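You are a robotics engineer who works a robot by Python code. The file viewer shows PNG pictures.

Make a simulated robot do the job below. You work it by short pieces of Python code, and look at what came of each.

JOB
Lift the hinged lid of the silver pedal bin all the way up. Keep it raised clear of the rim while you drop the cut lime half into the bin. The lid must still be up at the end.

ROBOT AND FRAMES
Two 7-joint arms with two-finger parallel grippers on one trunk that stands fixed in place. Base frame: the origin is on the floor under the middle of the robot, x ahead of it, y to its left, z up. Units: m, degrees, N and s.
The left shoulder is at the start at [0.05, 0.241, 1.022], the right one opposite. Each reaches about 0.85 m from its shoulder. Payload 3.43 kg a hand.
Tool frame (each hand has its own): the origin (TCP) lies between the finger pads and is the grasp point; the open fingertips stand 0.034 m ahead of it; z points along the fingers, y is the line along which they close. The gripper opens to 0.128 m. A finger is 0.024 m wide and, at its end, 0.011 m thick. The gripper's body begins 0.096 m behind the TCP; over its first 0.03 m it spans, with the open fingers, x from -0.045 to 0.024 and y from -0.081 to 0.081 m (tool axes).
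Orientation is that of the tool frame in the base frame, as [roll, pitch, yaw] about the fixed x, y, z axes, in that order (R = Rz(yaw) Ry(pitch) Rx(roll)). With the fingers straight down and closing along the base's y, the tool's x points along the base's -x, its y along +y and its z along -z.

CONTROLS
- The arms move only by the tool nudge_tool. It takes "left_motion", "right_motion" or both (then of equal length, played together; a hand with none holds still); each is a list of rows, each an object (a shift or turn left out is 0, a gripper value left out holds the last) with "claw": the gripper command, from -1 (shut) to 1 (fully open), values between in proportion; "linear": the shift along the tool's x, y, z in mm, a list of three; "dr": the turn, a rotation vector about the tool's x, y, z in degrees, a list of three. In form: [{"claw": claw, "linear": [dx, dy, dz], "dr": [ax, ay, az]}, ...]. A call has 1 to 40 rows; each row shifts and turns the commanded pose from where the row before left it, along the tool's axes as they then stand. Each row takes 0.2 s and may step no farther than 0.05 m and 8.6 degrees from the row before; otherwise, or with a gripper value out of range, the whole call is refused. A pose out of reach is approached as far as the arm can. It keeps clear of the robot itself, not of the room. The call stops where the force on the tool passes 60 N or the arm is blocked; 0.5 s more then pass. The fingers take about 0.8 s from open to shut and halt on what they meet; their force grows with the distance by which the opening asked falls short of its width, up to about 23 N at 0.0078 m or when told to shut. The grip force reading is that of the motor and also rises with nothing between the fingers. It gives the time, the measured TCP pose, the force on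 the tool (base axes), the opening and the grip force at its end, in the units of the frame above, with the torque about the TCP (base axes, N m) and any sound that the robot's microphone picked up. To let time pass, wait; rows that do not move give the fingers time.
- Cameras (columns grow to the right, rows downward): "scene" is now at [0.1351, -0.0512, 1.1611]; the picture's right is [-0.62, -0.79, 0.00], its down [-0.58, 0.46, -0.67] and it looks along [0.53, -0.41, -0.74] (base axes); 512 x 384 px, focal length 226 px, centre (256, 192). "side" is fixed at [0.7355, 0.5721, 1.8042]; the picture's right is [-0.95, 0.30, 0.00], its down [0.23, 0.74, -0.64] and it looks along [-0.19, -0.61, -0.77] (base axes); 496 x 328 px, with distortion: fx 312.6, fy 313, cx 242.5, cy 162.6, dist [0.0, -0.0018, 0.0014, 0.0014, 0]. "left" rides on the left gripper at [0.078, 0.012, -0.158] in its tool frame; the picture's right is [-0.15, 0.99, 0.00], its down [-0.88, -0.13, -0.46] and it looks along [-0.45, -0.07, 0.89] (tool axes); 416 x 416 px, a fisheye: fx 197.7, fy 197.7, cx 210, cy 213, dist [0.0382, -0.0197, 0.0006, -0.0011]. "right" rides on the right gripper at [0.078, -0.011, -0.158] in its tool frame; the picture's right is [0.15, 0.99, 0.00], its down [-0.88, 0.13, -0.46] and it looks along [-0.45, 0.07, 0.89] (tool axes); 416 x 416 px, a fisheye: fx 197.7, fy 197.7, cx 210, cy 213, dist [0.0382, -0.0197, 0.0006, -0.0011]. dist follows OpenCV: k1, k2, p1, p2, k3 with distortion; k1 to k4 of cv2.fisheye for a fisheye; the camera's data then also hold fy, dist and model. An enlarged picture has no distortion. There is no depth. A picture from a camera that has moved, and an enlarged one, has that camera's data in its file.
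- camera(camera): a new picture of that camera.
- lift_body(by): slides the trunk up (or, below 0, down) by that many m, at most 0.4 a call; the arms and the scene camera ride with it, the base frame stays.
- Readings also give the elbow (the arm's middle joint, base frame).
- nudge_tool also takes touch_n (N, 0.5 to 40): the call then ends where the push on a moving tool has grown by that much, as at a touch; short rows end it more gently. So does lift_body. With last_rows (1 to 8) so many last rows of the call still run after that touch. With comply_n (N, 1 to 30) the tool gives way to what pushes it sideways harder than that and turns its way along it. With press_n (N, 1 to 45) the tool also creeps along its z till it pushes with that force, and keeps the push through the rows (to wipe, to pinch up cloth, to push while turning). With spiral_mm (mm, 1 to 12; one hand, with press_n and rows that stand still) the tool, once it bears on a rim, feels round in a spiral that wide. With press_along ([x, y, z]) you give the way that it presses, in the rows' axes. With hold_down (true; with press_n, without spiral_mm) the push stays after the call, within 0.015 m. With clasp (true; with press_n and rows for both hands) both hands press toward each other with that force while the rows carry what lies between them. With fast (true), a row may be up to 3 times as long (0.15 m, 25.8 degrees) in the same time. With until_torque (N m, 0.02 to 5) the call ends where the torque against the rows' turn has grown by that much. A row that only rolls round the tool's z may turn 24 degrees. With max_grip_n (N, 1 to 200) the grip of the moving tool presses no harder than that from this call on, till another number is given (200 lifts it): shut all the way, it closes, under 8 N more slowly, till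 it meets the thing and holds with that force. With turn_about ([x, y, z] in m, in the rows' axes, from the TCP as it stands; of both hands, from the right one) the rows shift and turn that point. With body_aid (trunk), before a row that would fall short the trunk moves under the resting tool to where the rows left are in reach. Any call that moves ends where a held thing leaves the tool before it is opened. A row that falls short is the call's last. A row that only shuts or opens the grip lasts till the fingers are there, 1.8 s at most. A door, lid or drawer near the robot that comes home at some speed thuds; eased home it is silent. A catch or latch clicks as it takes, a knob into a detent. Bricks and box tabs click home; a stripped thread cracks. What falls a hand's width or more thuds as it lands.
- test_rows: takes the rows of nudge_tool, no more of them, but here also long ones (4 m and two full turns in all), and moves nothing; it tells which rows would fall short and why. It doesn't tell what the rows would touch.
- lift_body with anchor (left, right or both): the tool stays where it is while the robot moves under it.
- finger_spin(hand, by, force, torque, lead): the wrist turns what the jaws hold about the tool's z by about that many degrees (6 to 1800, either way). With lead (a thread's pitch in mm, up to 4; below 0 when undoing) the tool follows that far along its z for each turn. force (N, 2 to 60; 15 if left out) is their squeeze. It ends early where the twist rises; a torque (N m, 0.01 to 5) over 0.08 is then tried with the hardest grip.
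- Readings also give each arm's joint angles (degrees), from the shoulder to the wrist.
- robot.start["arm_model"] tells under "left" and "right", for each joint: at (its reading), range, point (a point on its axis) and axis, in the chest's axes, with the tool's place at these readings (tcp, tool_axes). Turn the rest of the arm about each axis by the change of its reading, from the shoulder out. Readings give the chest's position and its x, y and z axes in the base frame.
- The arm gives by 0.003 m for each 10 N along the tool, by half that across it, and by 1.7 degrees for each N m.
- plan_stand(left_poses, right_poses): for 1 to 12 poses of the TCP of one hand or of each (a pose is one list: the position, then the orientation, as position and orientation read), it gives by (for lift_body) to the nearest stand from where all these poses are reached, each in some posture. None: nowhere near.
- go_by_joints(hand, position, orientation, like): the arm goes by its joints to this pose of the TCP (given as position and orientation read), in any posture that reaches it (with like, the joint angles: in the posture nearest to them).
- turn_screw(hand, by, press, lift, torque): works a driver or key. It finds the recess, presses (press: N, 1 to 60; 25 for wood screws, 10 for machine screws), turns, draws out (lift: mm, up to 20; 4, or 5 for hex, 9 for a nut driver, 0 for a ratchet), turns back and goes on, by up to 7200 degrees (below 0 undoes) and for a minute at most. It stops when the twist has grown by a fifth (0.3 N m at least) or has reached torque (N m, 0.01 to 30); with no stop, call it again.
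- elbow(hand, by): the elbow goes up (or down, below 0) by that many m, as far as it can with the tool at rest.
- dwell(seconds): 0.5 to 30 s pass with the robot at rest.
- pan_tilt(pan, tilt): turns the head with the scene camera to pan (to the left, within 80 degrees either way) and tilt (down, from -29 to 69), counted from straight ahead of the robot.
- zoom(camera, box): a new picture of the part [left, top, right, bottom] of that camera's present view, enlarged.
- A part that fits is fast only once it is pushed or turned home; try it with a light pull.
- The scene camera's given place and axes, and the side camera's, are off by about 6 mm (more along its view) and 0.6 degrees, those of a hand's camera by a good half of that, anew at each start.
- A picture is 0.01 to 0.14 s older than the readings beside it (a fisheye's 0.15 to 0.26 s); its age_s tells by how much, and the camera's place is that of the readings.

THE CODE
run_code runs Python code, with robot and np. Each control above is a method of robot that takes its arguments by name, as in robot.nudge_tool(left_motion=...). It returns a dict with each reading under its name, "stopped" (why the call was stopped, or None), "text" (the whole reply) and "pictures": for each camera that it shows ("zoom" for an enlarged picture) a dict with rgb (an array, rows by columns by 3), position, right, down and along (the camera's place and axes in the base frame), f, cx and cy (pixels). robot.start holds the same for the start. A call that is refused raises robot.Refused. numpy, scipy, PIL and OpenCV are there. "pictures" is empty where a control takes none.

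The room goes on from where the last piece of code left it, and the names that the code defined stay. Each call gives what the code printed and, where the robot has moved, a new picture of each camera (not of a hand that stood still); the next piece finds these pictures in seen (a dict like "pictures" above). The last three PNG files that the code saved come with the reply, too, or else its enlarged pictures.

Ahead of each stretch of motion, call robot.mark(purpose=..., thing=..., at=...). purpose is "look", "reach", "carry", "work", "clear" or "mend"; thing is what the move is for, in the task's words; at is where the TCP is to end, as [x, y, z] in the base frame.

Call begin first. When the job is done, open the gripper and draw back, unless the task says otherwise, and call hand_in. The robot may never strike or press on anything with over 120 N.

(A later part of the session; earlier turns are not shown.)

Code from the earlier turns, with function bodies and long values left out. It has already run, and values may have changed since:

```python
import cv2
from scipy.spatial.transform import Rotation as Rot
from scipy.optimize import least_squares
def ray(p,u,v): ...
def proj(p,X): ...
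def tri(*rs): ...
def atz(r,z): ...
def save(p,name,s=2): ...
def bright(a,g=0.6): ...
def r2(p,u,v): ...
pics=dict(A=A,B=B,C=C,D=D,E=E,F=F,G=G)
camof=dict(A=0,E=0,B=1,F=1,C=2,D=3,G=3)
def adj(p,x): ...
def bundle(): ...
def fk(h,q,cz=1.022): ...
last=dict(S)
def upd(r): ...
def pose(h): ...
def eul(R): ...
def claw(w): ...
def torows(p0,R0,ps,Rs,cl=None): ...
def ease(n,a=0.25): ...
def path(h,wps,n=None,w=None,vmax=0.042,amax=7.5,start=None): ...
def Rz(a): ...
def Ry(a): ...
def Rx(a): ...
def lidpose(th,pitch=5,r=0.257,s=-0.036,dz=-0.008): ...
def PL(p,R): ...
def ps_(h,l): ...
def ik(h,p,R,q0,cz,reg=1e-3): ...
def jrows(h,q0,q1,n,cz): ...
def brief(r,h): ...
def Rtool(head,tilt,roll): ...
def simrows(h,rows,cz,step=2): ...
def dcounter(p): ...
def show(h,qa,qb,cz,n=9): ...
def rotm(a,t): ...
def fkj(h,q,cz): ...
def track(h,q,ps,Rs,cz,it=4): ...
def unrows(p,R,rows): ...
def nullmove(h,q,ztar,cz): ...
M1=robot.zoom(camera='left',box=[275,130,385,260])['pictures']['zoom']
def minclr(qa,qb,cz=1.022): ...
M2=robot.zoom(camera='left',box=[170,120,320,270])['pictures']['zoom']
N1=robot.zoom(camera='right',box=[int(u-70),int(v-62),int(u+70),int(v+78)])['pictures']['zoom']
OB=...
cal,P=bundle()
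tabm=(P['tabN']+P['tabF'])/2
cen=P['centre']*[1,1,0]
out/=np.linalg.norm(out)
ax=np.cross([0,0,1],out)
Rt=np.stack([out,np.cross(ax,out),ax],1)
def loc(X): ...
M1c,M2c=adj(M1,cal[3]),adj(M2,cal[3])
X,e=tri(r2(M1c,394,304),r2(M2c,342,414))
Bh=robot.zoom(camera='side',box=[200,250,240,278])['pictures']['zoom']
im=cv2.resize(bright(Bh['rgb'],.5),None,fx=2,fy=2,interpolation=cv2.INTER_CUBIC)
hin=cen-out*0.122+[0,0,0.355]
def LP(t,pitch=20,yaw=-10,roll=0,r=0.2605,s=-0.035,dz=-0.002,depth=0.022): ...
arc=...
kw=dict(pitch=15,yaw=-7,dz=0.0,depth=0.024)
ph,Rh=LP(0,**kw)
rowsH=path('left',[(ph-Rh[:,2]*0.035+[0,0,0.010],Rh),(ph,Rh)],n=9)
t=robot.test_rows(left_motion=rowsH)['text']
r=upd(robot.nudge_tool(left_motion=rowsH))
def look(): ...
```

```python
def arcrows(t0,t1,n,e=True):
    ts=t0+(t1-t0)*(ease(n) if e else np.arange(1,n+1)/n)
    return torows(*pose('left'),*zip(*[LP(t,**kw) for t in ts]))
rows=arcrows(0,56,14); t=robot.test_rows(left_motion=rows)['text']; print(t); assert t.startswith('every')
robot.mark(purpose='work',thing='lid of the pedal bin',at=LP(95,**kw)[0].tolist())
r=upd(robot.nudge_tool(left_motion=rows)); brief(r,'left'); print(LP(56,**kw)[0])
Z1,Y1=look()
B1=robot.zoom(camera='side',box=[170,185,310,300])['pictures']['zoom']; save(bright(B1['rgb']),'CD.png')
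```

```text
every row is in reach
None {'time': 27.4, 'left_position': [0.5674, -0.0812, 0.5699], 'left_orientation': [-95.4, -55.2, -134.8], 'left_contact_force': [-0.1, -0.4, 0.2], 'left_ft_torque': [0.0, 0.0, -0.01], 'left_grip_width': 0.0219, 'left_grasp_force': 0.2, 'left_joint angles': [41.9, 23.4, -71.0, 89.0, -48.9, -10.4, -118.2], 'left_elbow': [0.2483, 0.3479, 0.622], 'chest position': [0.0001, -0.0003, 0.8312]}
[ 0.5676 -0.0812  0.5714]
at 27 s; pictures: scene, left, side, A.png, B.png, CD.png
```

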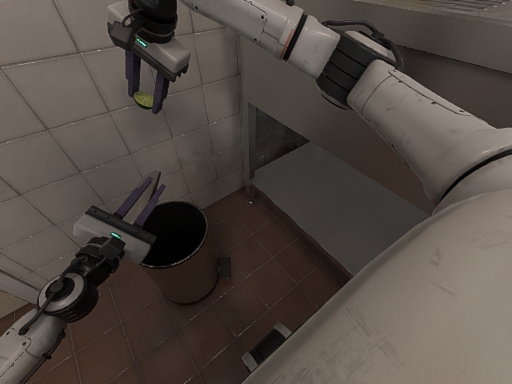

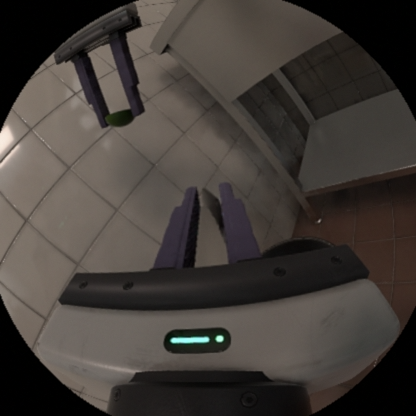

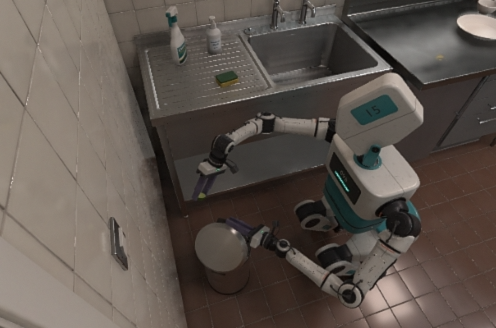

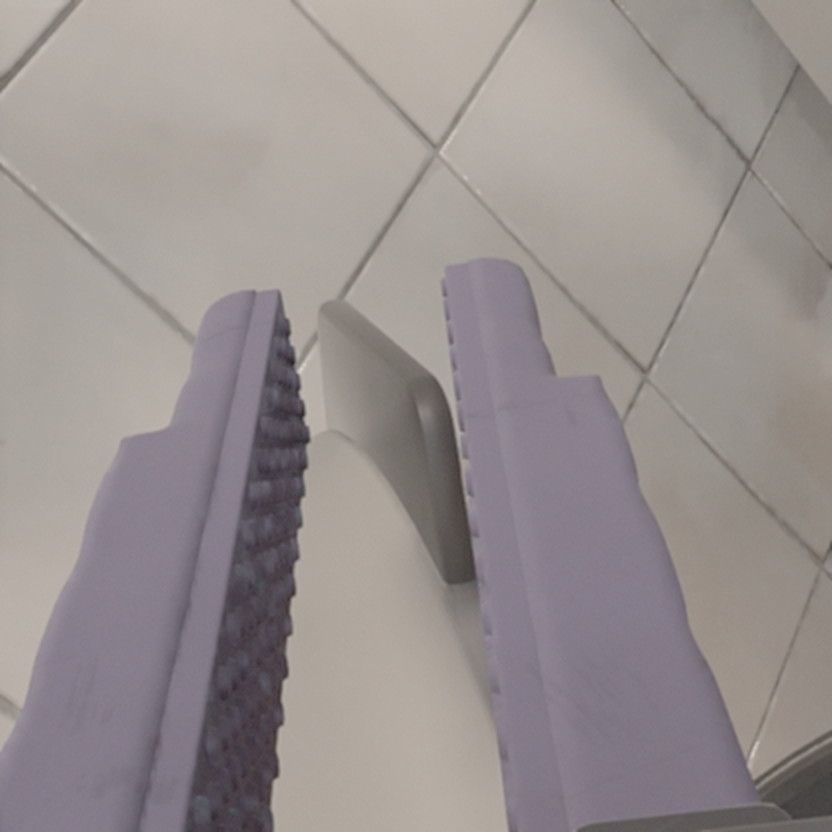

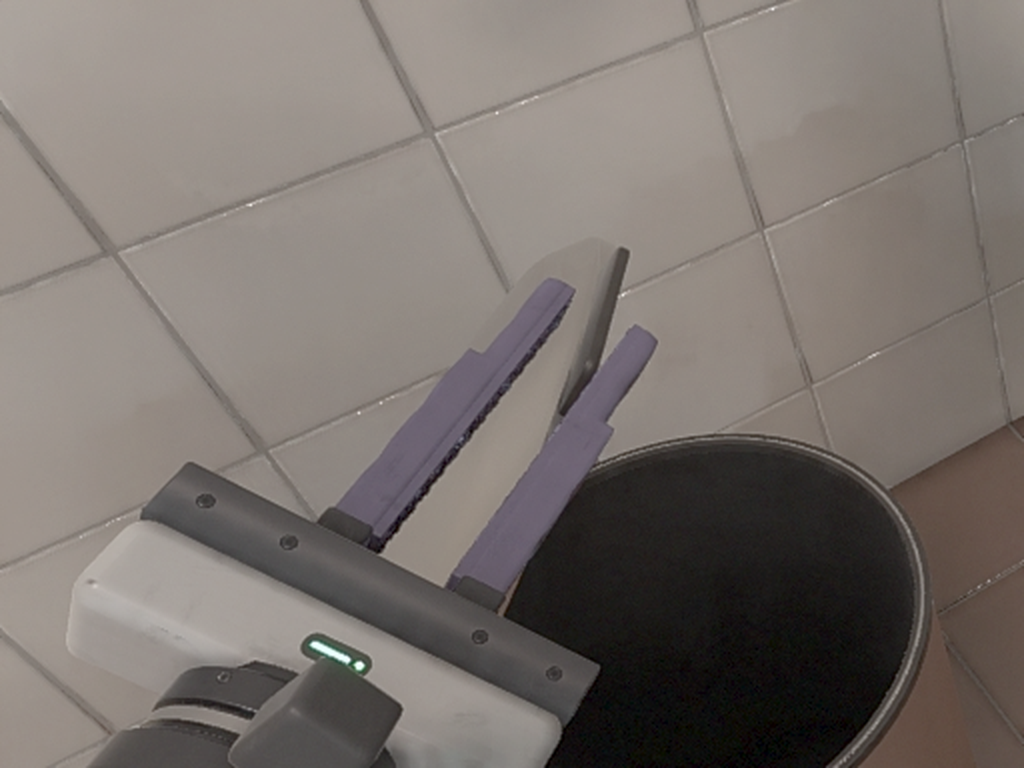

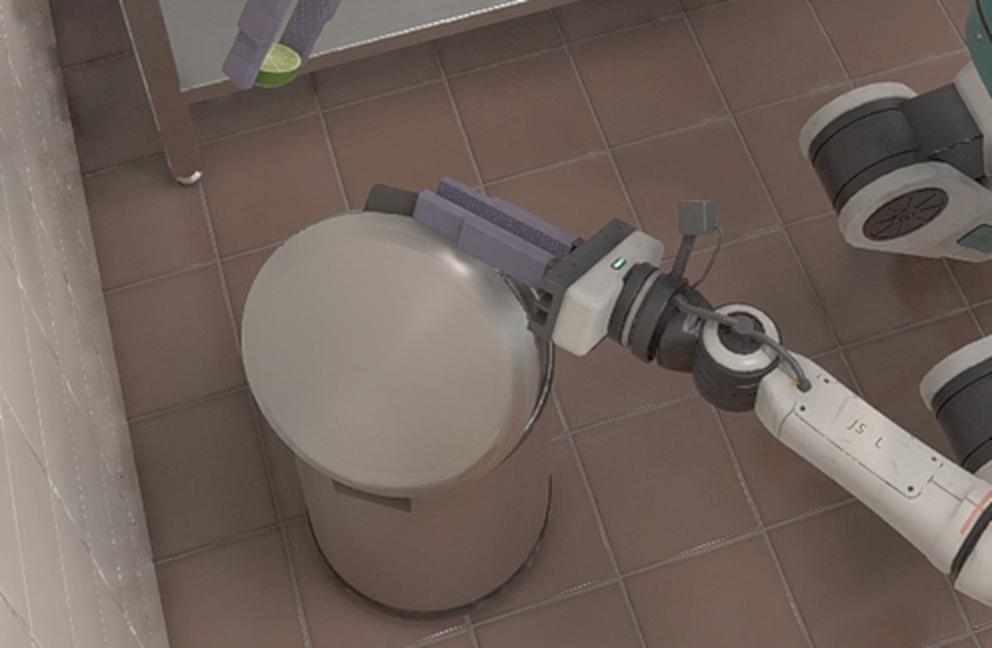

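```python
kw['r']=0.259
def lidang():
    d=pose('left')[0]-hin; d0=LP(0,**kw)[0]-hin
    return np.degrees(np.arctan2(d[2],d@out)-np.arctan2(d0[2],d0@out))
print(track('left',last['left_joint angles'],*zip(*[LP(t,**kw) for t in range(58,112,2)]),0.831)[::4].round())
r=upd(robot.nudge_tool(left_motion=arcrows(56,72,5))); brief(r,'left')
r=upd(robot.nudge_tool(left_motion=arcrows(72,91,16,False),touch_n=1.5)); brief(r,'left'); print(lidang())
Z2,Y2=look()
B2=robot.zoom(camera='side',box=[170,185,310,300])['pictures']['zoom']; save(bright(B2['rgb']),'CD.png')
```

```text
[[  40.   24.  -68.   89.  -50.   -8. -117.]
 [  37.   24.  -59.   88.  -49.   -1. -113.]
 [  34.   24.  -51.   85.  -46.    7. -111.]
 [  33.   23.  -45.   82.  -41.   13. -109.]
 [  33.   23.  -40.   76.  -37.   20. -107.]
 [  34.   22.  -36.   70.  -32.   26. -105.]
 [  35.   20.  -33.   61.  -28.   33. -103.]]
None {'time': 28.9, 'left_position': [0.603, -0.0258, 0.6014], 'left_orientation': [-84.1, -70.5, -144.9], 'left_contact_force': [0.1, -0.1, -0.3], 'left_ft_torque': [-0.03, -0.02, 0.02], 'left_grip_width': 0.0218, 'left_grasp_force': 0.5, 'left_joint angles': [34.3, 23.9, -52.2, 86.3, -47.7, 5.3, -110.9], 'left_elbow': [0.2221, 0.3518, 0.5997], 'chest position': [0.0001, -0.0003, 0.8312]}
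None {'time': 32.9, 'left_position': [0.6492, 0.0449, 0.615], 'left_orientation': [-5.9, -83.0, 138.1], 'left_contact_force': [0.1, 0.0, -0.5], 'left_ft_torque': [0.01, -0.01, 0.0], 'left_grip_width': 0.0215, 'left_grasp_force': 0.1, 'left_joint angles': [32.5, 22.2, -38.4, 75.6, -37.9, 21.0, -105.6], 'left_elbow': [0.2205, 0.3444, 0.6002], 'chest position': [0.0001, -0.0003, 0.8312]}
91.03628054392182
at 33 s; pictures: scene, left, side, A.png, B.png, CD.png
```

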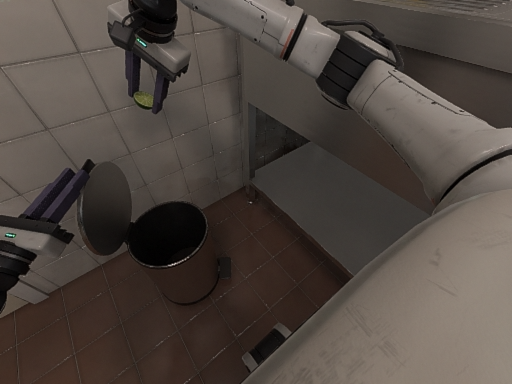

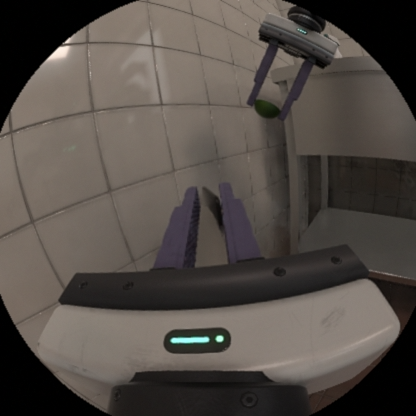

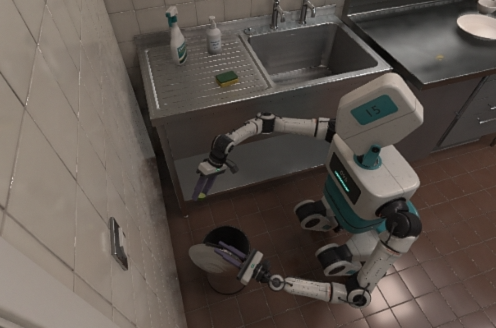

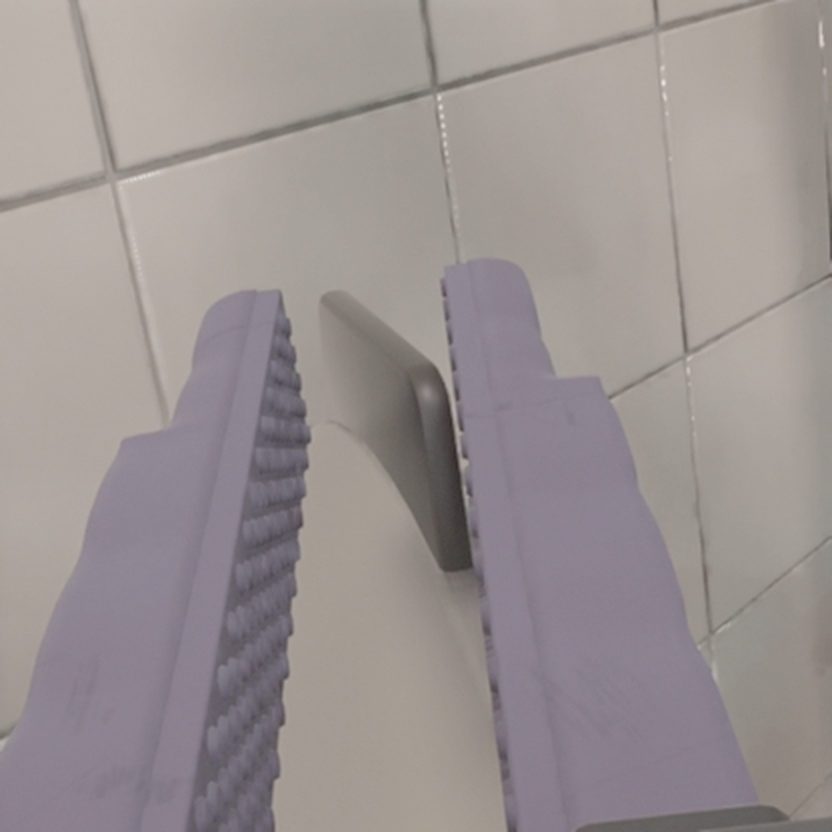

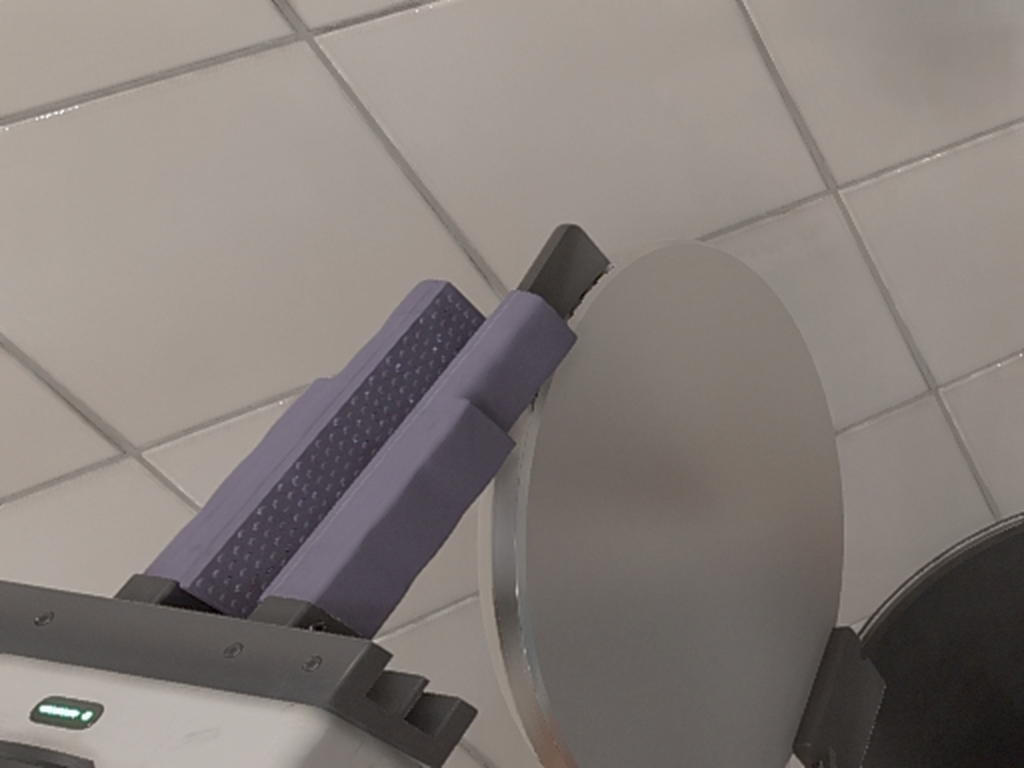

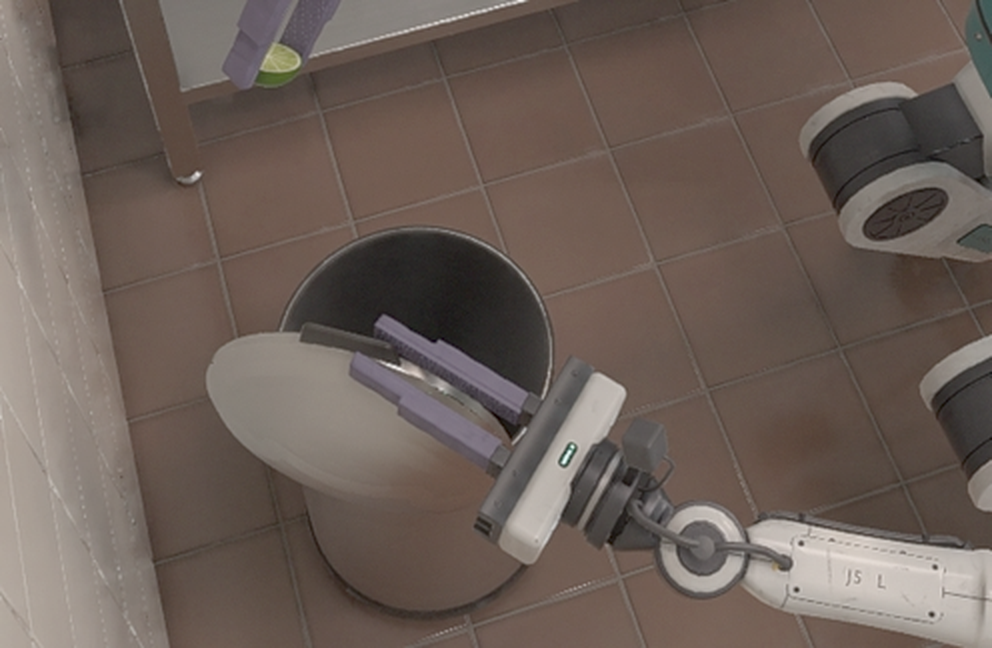

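```python
rows=arcrows(91,116,21,False); print(robot.test_rows(left_motion=rows)['text'])
robot.mark(purpose='work',thing='lid of the pedal bin',at=LP(105,**kw)[0].tolist())
r=upd(robot.nudge_tool(left_motion=rows,touch_n=1.5)); print(r['text']); print(lidang())
Z3=robot.zoom(camera='left',box=[160,150,270,260])['pictures']['zoom']; save(bright(Z3['rgb'],.5),'A.png')
B3=robot.zoom(camera='side',box=[170,185,310,300])['pictures']['zoom']; save(bright(B3['rgb']),'CD.png')
```

```text
every row is in reach
time: 35.1
left_position: [0.6652, 0.0726, 0.6071]
left_orientation: [37.1, -78.5, 95.8]
left_contact_force: [0.1, 0.3, 0.5]
left_ft_torque: [-0.01, -0.01, -0.01]
left_grip_width: 0.0215
left_grasp_force: 0.0
left_joint angles: [32.6, 20.6, -34.0, 68.9, -33.8, 27.3, -104.2]
left_elbow: [0.2196, 0.3412, 0.5937]
right_position: [0.6767, -0.1763, 0.7399]
right_orientation: [148.2, 5.2, 118.4]
right_contact_force: [0.0, 0.8, -0.6]
right_ft_torque: [-0.03, 0.02, -0.02]
right_grip_width: 0.0477
right_grasp_force: 8.1
right_joint angles: [89.0, 30.2, -67.0, 71.2, 71.3, -80.5, 98.3]
right_elbow: [0.3283, -0.3826, 0.8365]
left joints allow a turn about the tool's z of: [80.0, -330.0]
trunk travel left (down, up): [-0.003, 0.398]
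chest position: [0.0001, -0.0003, 0.8312]
chest axes: [[1.0, 0.0, 0.0], [0.0, 1.0, 0.0], [0.0, 0.0, 1.0]]
head pan, tilt: [-38.2, 48.0]
stopped in row 8 (left hand): the force on the tool changed by as much as was asked; the commanded pose now lies on the row's line, as far along as the tool got
98.2775061234088
at 35 s; pictures: scene, left, side, A.png, CD.png
```

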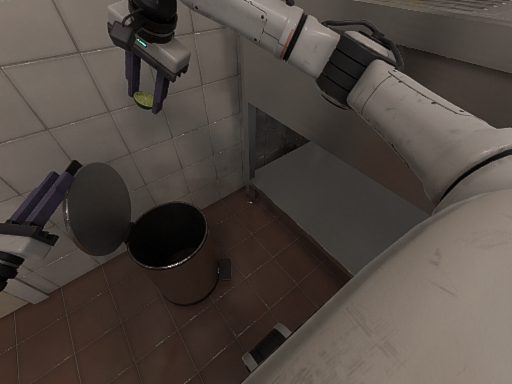

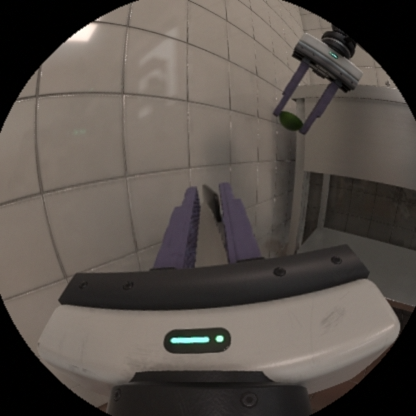

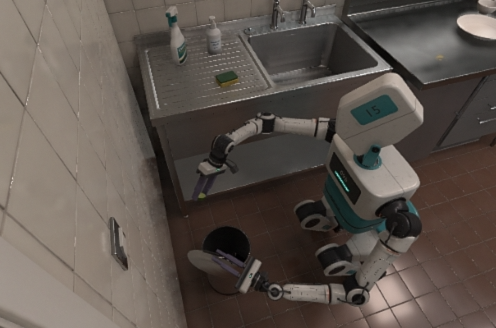

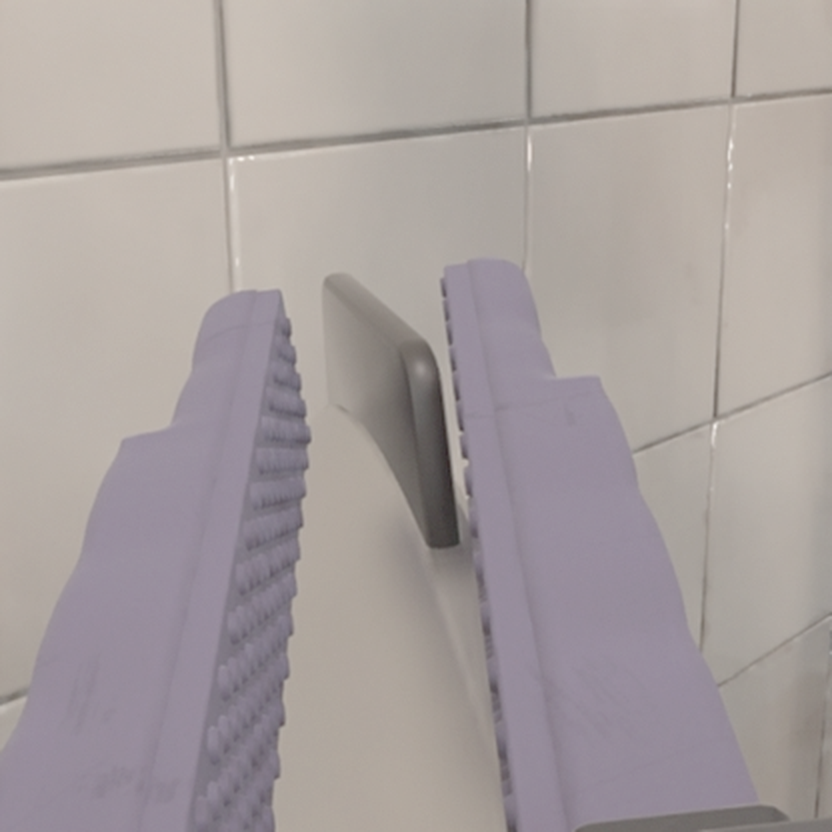

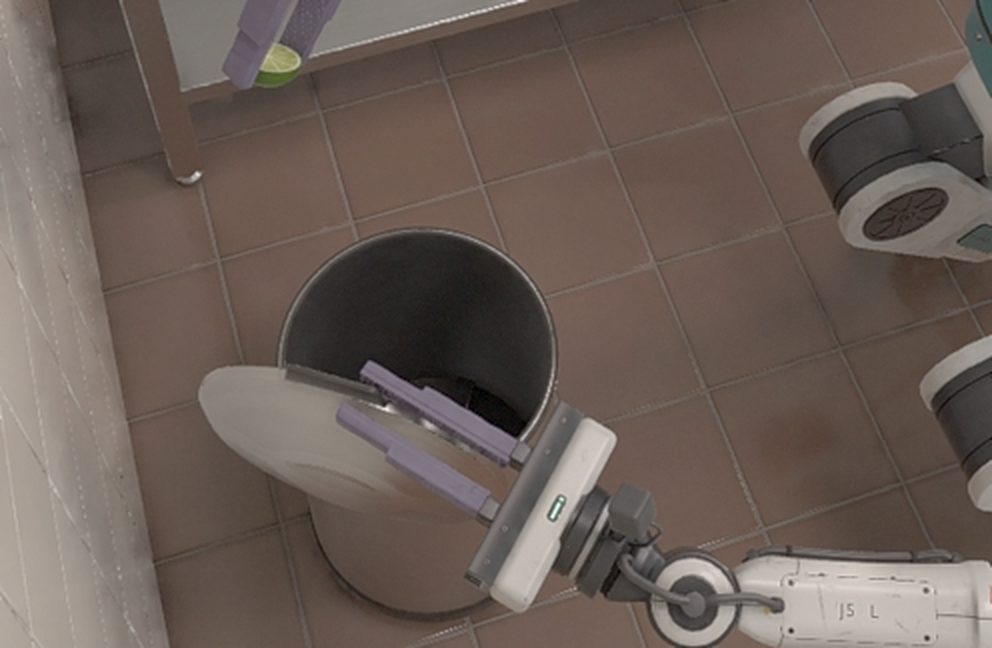

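```python
Bc=adj(B3,cal[1]); B2c=adj(B2,cal[1])
def circ(pts):
    pts=np.array(pts)[:,:2]; s=least_squares(lambda x:np.linalg.norm(pts-x[:2],axis=1)-x[2],[.6,-.1,.12]); return s.x
print(circ([atz(r2(Bc,*uv),0.35) for uv in[(279,350),(310,277),(415,229),(510,260),(556,350),(540,420)]]),cen)
Rd=Rtool(24,32,80); pd=cen+out*0.012+[0,0,0.355]-Rd[:,2]*0.022
pn,Rn=pose('right')
rowsD=path('right',[((pn+pd)/2+[0.02,0.0,0],Rtool(22,32,80)),(pd,Rd)],vmax=0.036)
print(len(rowsD),robot.test_rows(right_motion=rowsD)['text'])
ps,Rs=unrows(pn,Rn,rowsD)
for q,p in zip(track('right',last['right_joint angles'],ps,Rs,0.831),ps): print(p,loc(p)[0].round(3),q.round(),fk('right',q,0.831)[2][3])
```

```text
[ 0.6151 -0.0827  0.1217] [ 0.6164 -0.0878  0.    ]
14 every row is in reach
[ 0.6763 -0.1748  0.7326] 0.041 [ 88.  30. -67.  71.  71. -80.  98.] [ 0.3272 -0.3814  0.8309]
[ 0.6752 -0.1707  0.7121] 0.038 [ 86.  31. -68.  73.  70. -78.  99.] [ 0.3261 -0.3832  0.8206]
[ 0.6735 -0.1648  0.6825] 0.034 [ 83.  31. -69.  75.  68. -75. 100.] [ 0.3243 -0.3848  0.8063]
[ 0.671  -0.1582  0.6498] 0.03 [ 80.  31. -70.  76.  66. -72. 102.] [ 0.3222 -0.3854  0.7908]
[ 0.6676 -0.1516  0.6173] 0.026 [ 77.  31. -71.  77.  64. -69. 103.] [ 0.3198 -0.3849  0.7758]
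[ 0.6631 -0.1451  0.585 ] 0.023 [ 74.  31. -73.  77.  62. -66. 104.] [ 0.317  -0.3837  0.7611]
[ 0.6571 -0.1387  0.5529] 0.021 [ 71.  31. -74.  78.  60. -63. 105.] [ 0.3137 -0.382   0.7466]
[ 0.6495 -0.1323  0.5213] 0.019 [ 68.  30. -75.  78.  57. -60. 107.] [ 0.3098 -0.38    0.7322]
[ 0.6405 -0.126   0.4898] 0.019 [ 65.  30. -77.  78.  54. -57. 108.] [ 0.3053 -0.3774  0.718 ]
[ 0.6304 -0.1197  0.4587] 0.019 [ 62.  29. -78.  77.  51. -54. 110.] [ 0.3003 -0.3741  0.7038]
[ 0.6194 -0.1135  0.4276] 0.02 [ 59.  28. -79.  76.  48. -51. 112.] [ 0.295  -0.3696  0.6896]
[ 0.6091 -0.1079  0.3998] 0.021 [ 57.  27. -80.  75.  45. -49. 113.] [ 0.2898 -0.3645  0.6768]
[ 0.6018 -0.104   0.3805] 0.022 [ 55.  26. -81.  74.  43. -47. 114.] [ 0.2861 -0.3602  0.6679]
[ 0.5992 -0.1026  0.3737] 0.022 [ 54.  26. -81.  73.  43. -46. 115.] [ 0.2847 -0.3585  0.6648]
at 35 s; pictures: scene, side
```

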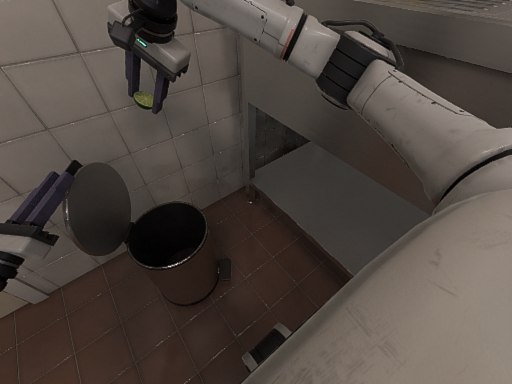

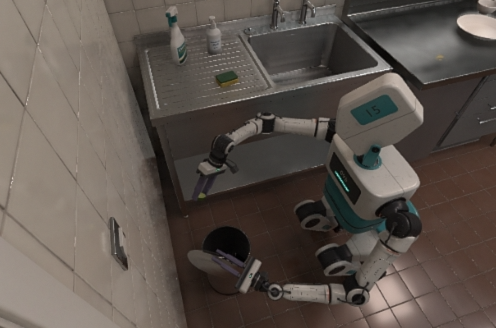

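```python
robot.mark(purpose='carry',thing='cut lime half',at=pd.tolist())
r=upd(robot.nudge_tool(right_motion=rowsD)); brief(r,'right')
B4=robot.zoom(camera='side',box=[170,185,310,300])['pictures']['zoom']; save(bright(B4['rgb']),'CD.png')
```

```text
None {'time': 38.4, 'right_position': [0.5974, -0.1009, 0.3744], 'right_orientation': [148.2, 5.2, 122.5], 'right_contact_force': [0.5, -0.5, -0.5], 'right_ft_torque': [-0.01, 0.01, 0.04], 'right_grip_width': 0.0477, 'right_grasp_force': 8.4, 'right_joint angles': [53.5, 25.8, -80.5, 73.8, 41.9, -46.4, 114.8], 'right_elbow': [0.2835, -0.3576, 0.6628], 'chest position': [0.0001, -0.0003, 0.8311]}
at 38 s; pictures: scene, right, side, CD.png
```

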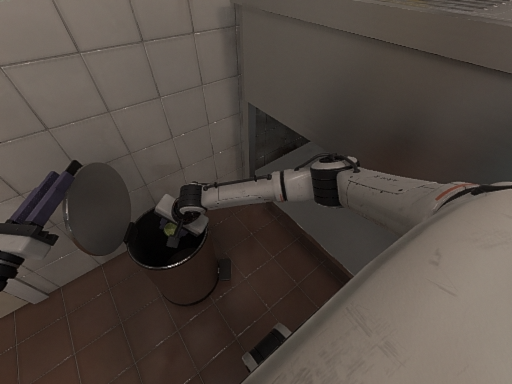

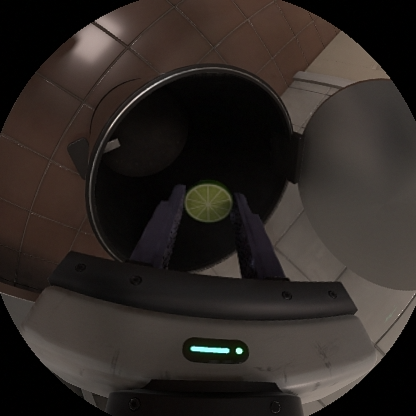

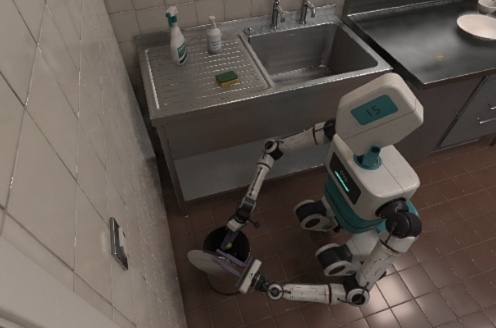

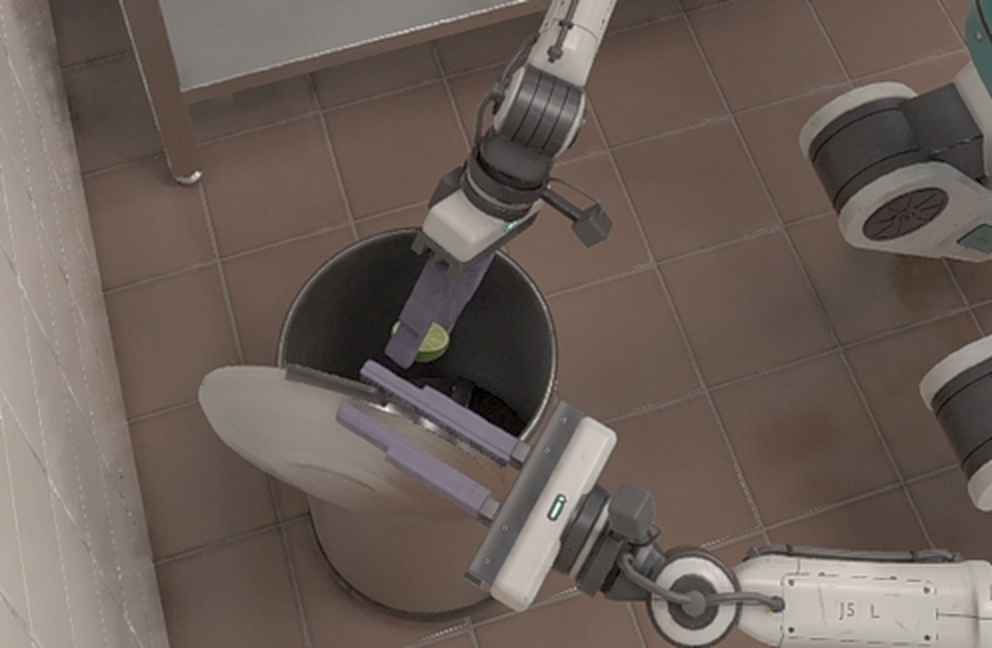

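```python
robot.mark(purpose='clear',thing='cut lime half',at=pd.tolist())
r=upd(robot.nudge_tool(right_motion=[{'claw':claw(0.085)}],max_grip_n=200)); print(r['text'])
N2=robot.zoom(camera='right',box=[85,70,225,210])['pictures']['zoom']; save(bright(N2['rgb'],.5),'A.png')
Z4=robot.zoom(camera='left',box=[160,150,270,260])['pictures']['zoom']; save(bright(Z4['rgb'],.5),'B.png')
```

```text
time: 39.1
left_position: [0.6662, 0.0719, 0.609]
left_orientation: [38.8, -78.0, 94.1]
left_contact_force: [-0.1, -0.6, -0.4]
left_mean force: [0.14, 0.03, -0.09]
left_ft_torque: [-0.02, -0.01, 0.0]
left_grip_width: 0.0215
left_grasp_force: 0.1
left_joint angles: [32.5, 20.7, -34.0, 69.1, -33.7, 27.1, -103.8]
left_elbow: [0.2196, 0.3412, 0.5937]
right_position: [0.5974, -0.1009, 0.3743]
right_orientation: [148.2, 5.2, 122.5]
right_contact_force: [-0.9, 0.0, 0.7]
right_mean force: [-0.16, -0.31, -0.17]
right_ft_torque: [0.03, 0.0, -0.01]
right_grip_width: 0.0846
right_grasp_force: 0.1
right_joint angles: [53.5, 25.8, -80.5, 73.8, 41.9, -46.4, 114.7]
right_elbow: [0.2835, -0.3576, 0.6628]
right joints allow a turn about the tool's z of: [90.0, -340.0]
trunk travel left (down, up): [-0.003, 0.398]
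chest position: [0.0001, -0.0003, 0.8311]
chest axes: [[1.0, 0.0, 0.0], [0.0, 1.0, 0.0], [0.0, 0.0, 1.0]]
head pan, tilt: [-38.2, 48.0]
heard: thud
at 39 s; pictures: scene, right, side, A.png, B.png
```

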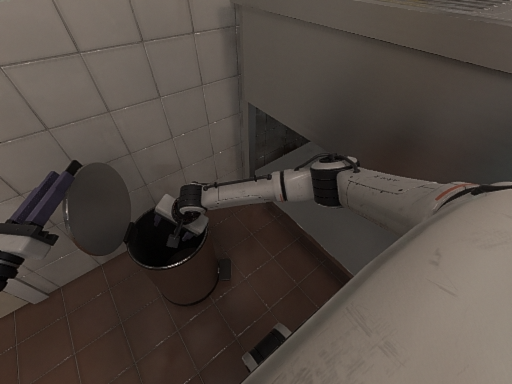

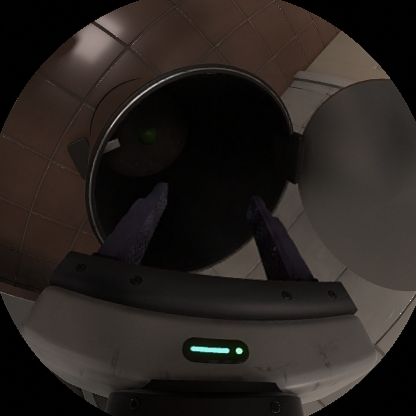

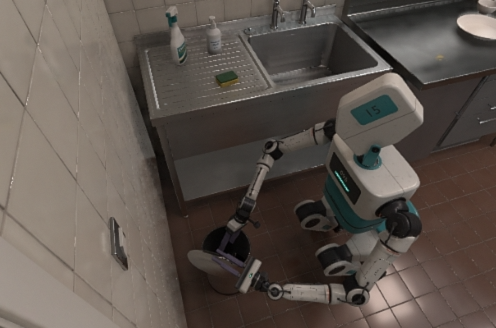

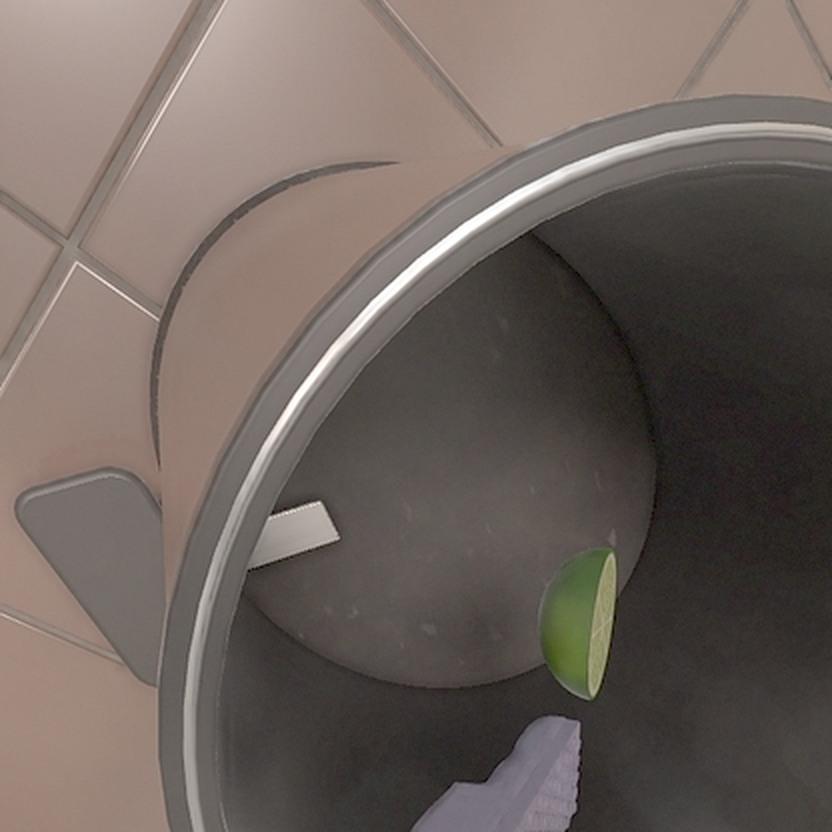

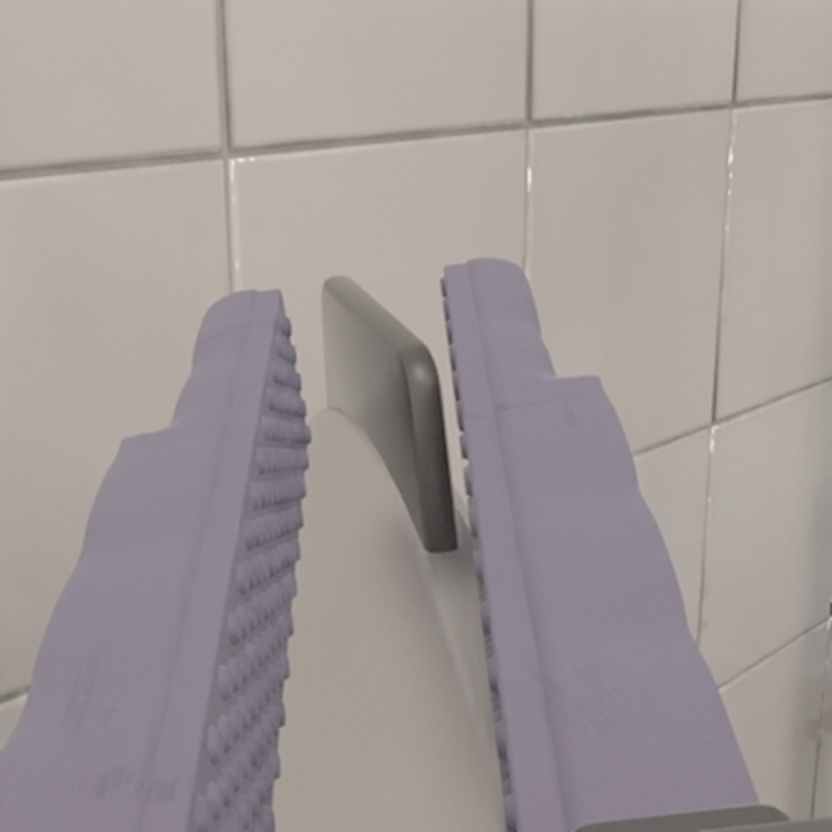

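```python
pl_,Rl_=pose('left'); pr_,Rr_=pose('right')
eL=pl_+Rl_@[0.055,0,-0.085]; eR=np.array([0.64,-0.15,0.56])
rl=path('left',[(eL,Rl_)],n=9,w=0.128); rr=path('right',[(eR,Rr_)],n=9)
for i,r_ in enumerate(rr): r_['claw']=claw(0.085+0.043*min(1,max(0,(i-2)/4)))
t=robot.test_rows(left_motion=rl,right_motion=rr)['text']; print(t); assert t.startswith('every')
eb=fk('right',track('right',last['right_joint angles'],*unrows(pr_,Rr_,rr),0.831)[-1],0.831)[2][3]; print(eb); assert eb[1]>-0.405
robot.mark(purpose='clear',thing='lid of the pedal bin',at=eL.tolist())
r=upd(robot.nudge_tool(left_motion=rl,right_motion=rr)); print(r['text'])
B5=robot.zoom(camera='side',box=[170,185,310,300])['pictures']['zoom']; save(bright(B5['rgb']),'CD.png')
N3=robot.zoom(camera='right',box=[70,30,270,200])['pictures']['zoom']; save(bright(N3['rgb'],.5),'A.png')
I2=robot.zoom(camera='side',box=[120,0,360,160])['pictures']['zoom']; save(bright(I2['rgb']),'B.png')
```

```text
every row is in reach
[ 0.3021 -0.4025  0.748 ]
time: 41.4
left_position: [0.6063, 0.145, 0.6492]
left_orientation: [39.0, -78.1, 94.1]
left_contact_force: [-1.2, 0.0, 0.0]
left_ft_torque: [-0.01, 0.01, -0.01]
left_grip_width: 0.1279
left_grasp_force: 0.0
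left_joint angles: [23.4, 37.6, -30.6, 90.2, -31.0, 22.8, -95.7]
left_elbow: [0.1645, 0.421, 0.6074]
right_position: [0.6401, -0.1508, 0.5603]
right_orientation: [148.6, 5.5, 122.5]
right_contact_force: [-0.5, 0.0, 0.4]
right_ft_torque: [0.03, -0.04, 0.02]
right_grip_width: 0.1278
right_grasp_force: 0.1
right_joint angles: [71.1, 34.5, -74.0, 82.8, 61.2, -63.6, 104.5]
right_elbow: [0.3053, -0.4, 0.7487]
left joints allow a turn about the tool's z of: [100.0, -340.0]
right joints allow a turn about the tool's z of: [120.0, -280.0]
trunk travel left (down, up): [-0.003, 0.398]
chest position: [0.0001, -0.0003, 0.8311]
chest axes: [[1.0, 0.0, 0.0001], [0.0, 1.0, 0.0], [-0.0001, 0.0, 1.0]]
head pan, tilt: [-38.2, 48.0]
at 41 s; pictures: scene, right, left, side, CD.png, A.png, B.png
```

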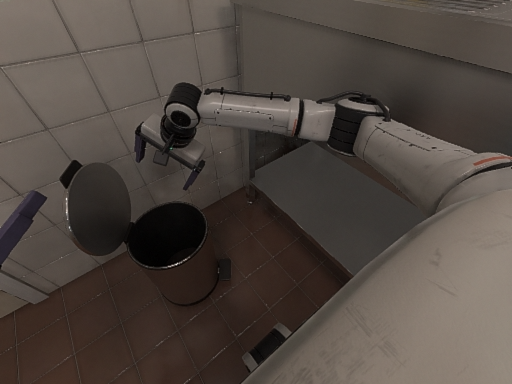

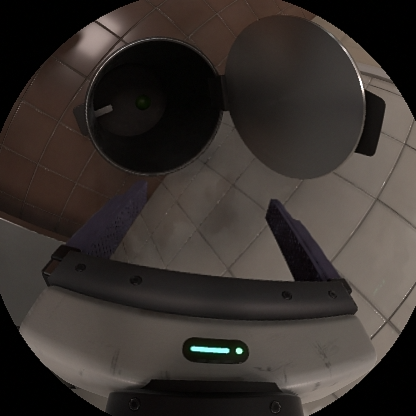

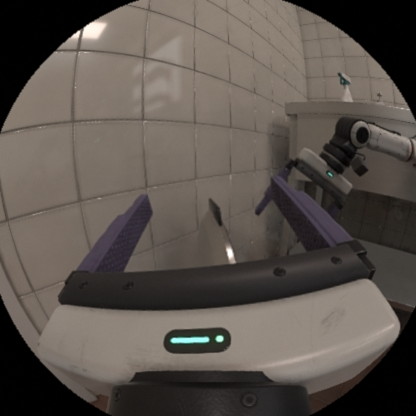

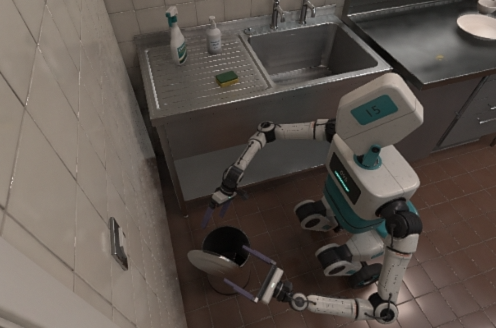

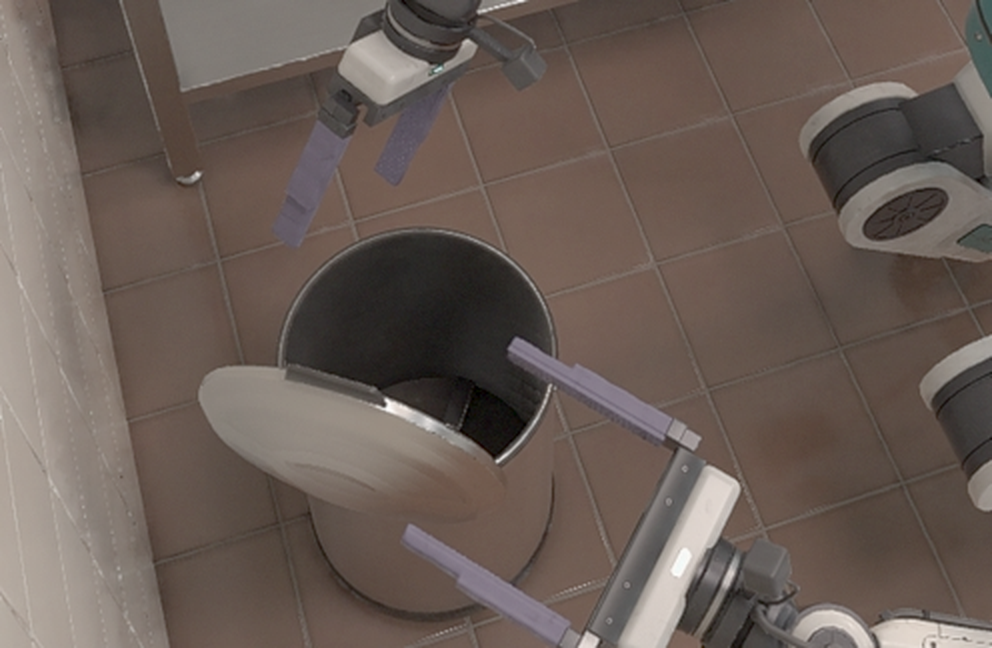

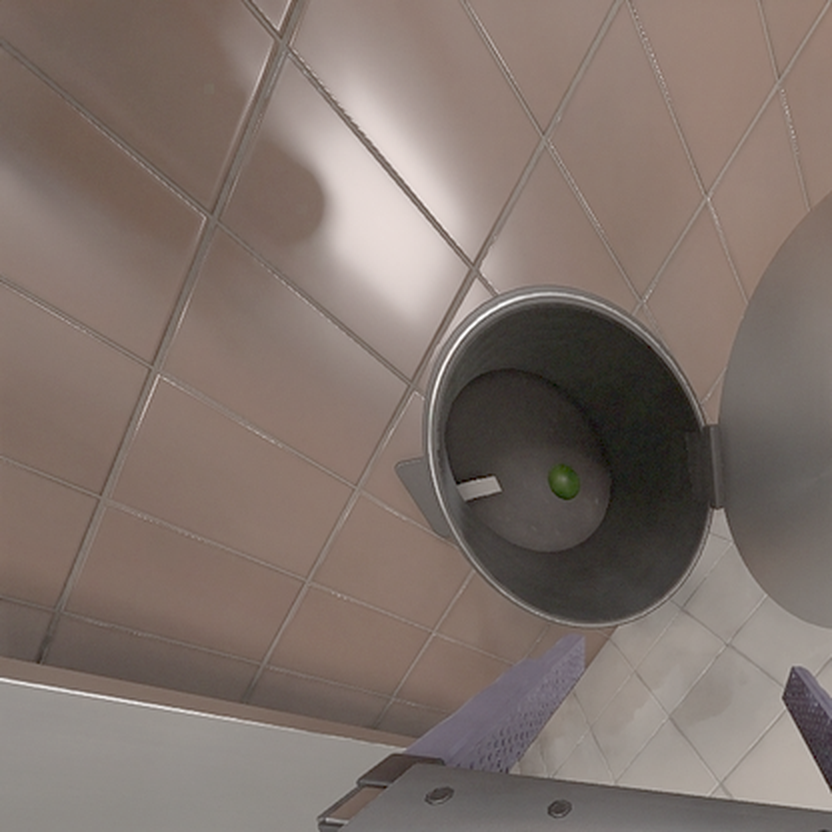

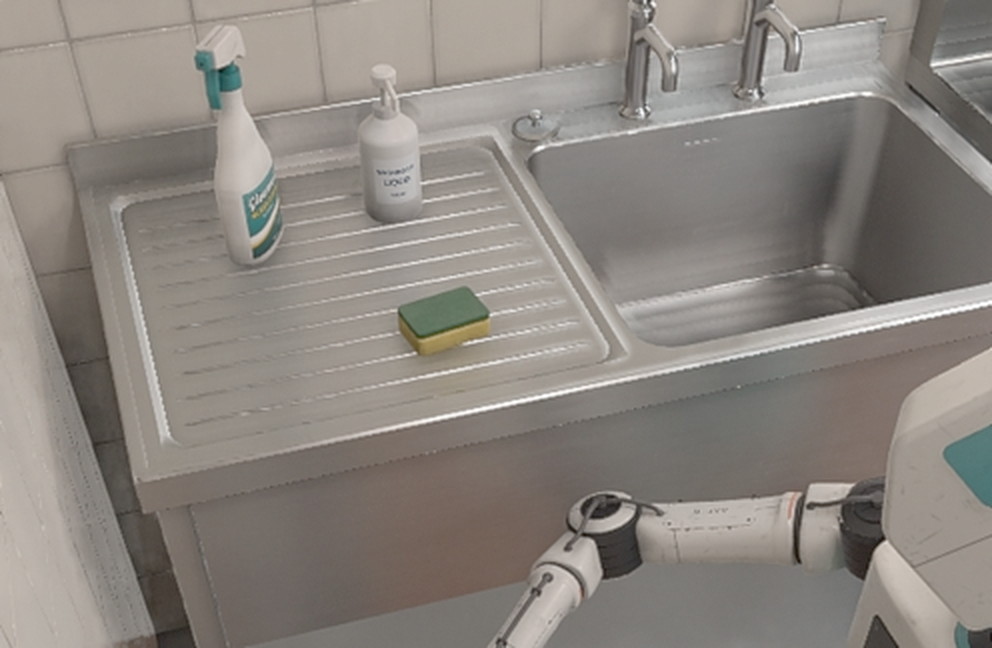

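```python
r=robot.dwell(seconds=2)
B6=robot.zoom(camera='side',box=[170,185,310,300])['pictures']['zoom']
g=lambda p:cv2.cvtColor(p['rgb'],cv2.COLOR_RGB2GRAY)[170:245,90:165].astype(np.float32)
print(cv2.phaseCorrelate(g(B3),g(B6)),cv2.phaseCorrelate(g(B5),g(B6)))
save(bright(B6['rgb']),'CD.png')
```

```text
((0.5328104587682603, 0.5101931496542278), 0.9924643939548069) ((0.5018681314601707, 0.4768948923155065), 0.984747575378418)
at 43 s; pictures: scene, side, CD.png
```

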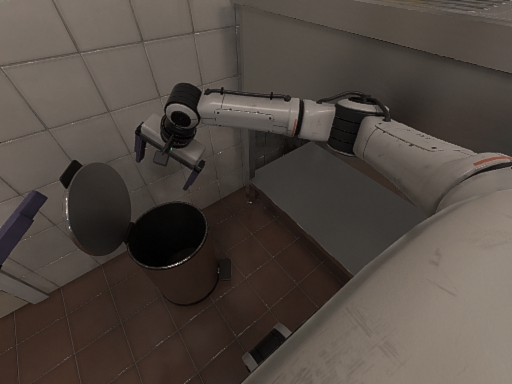

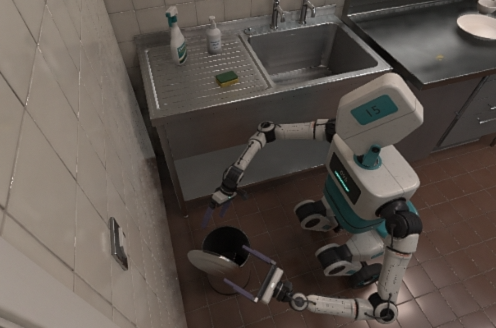

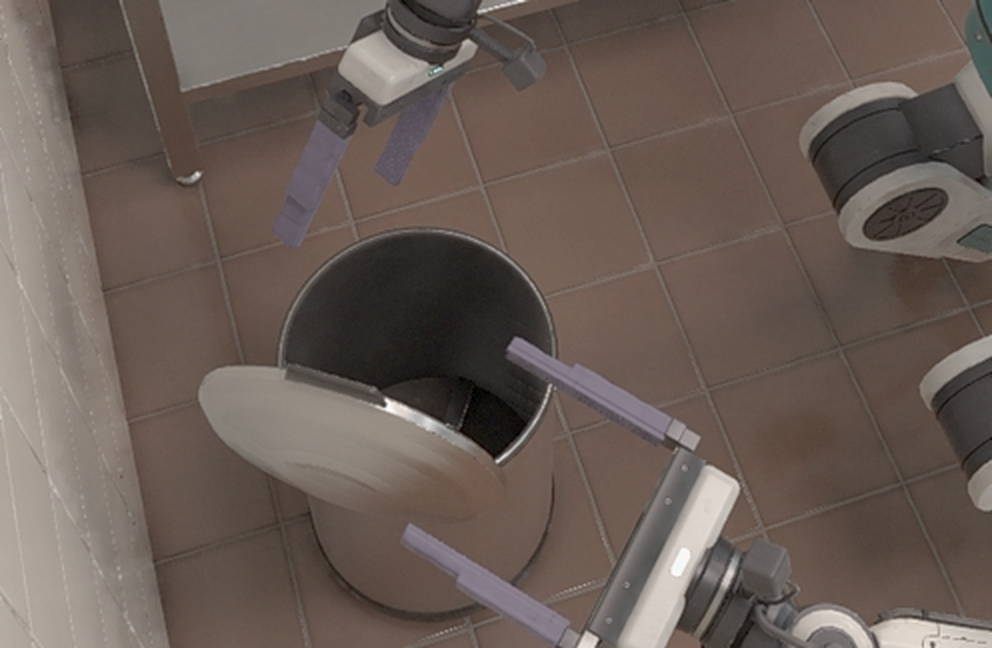

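Request:
hand_in()

```text
Handed in.
```

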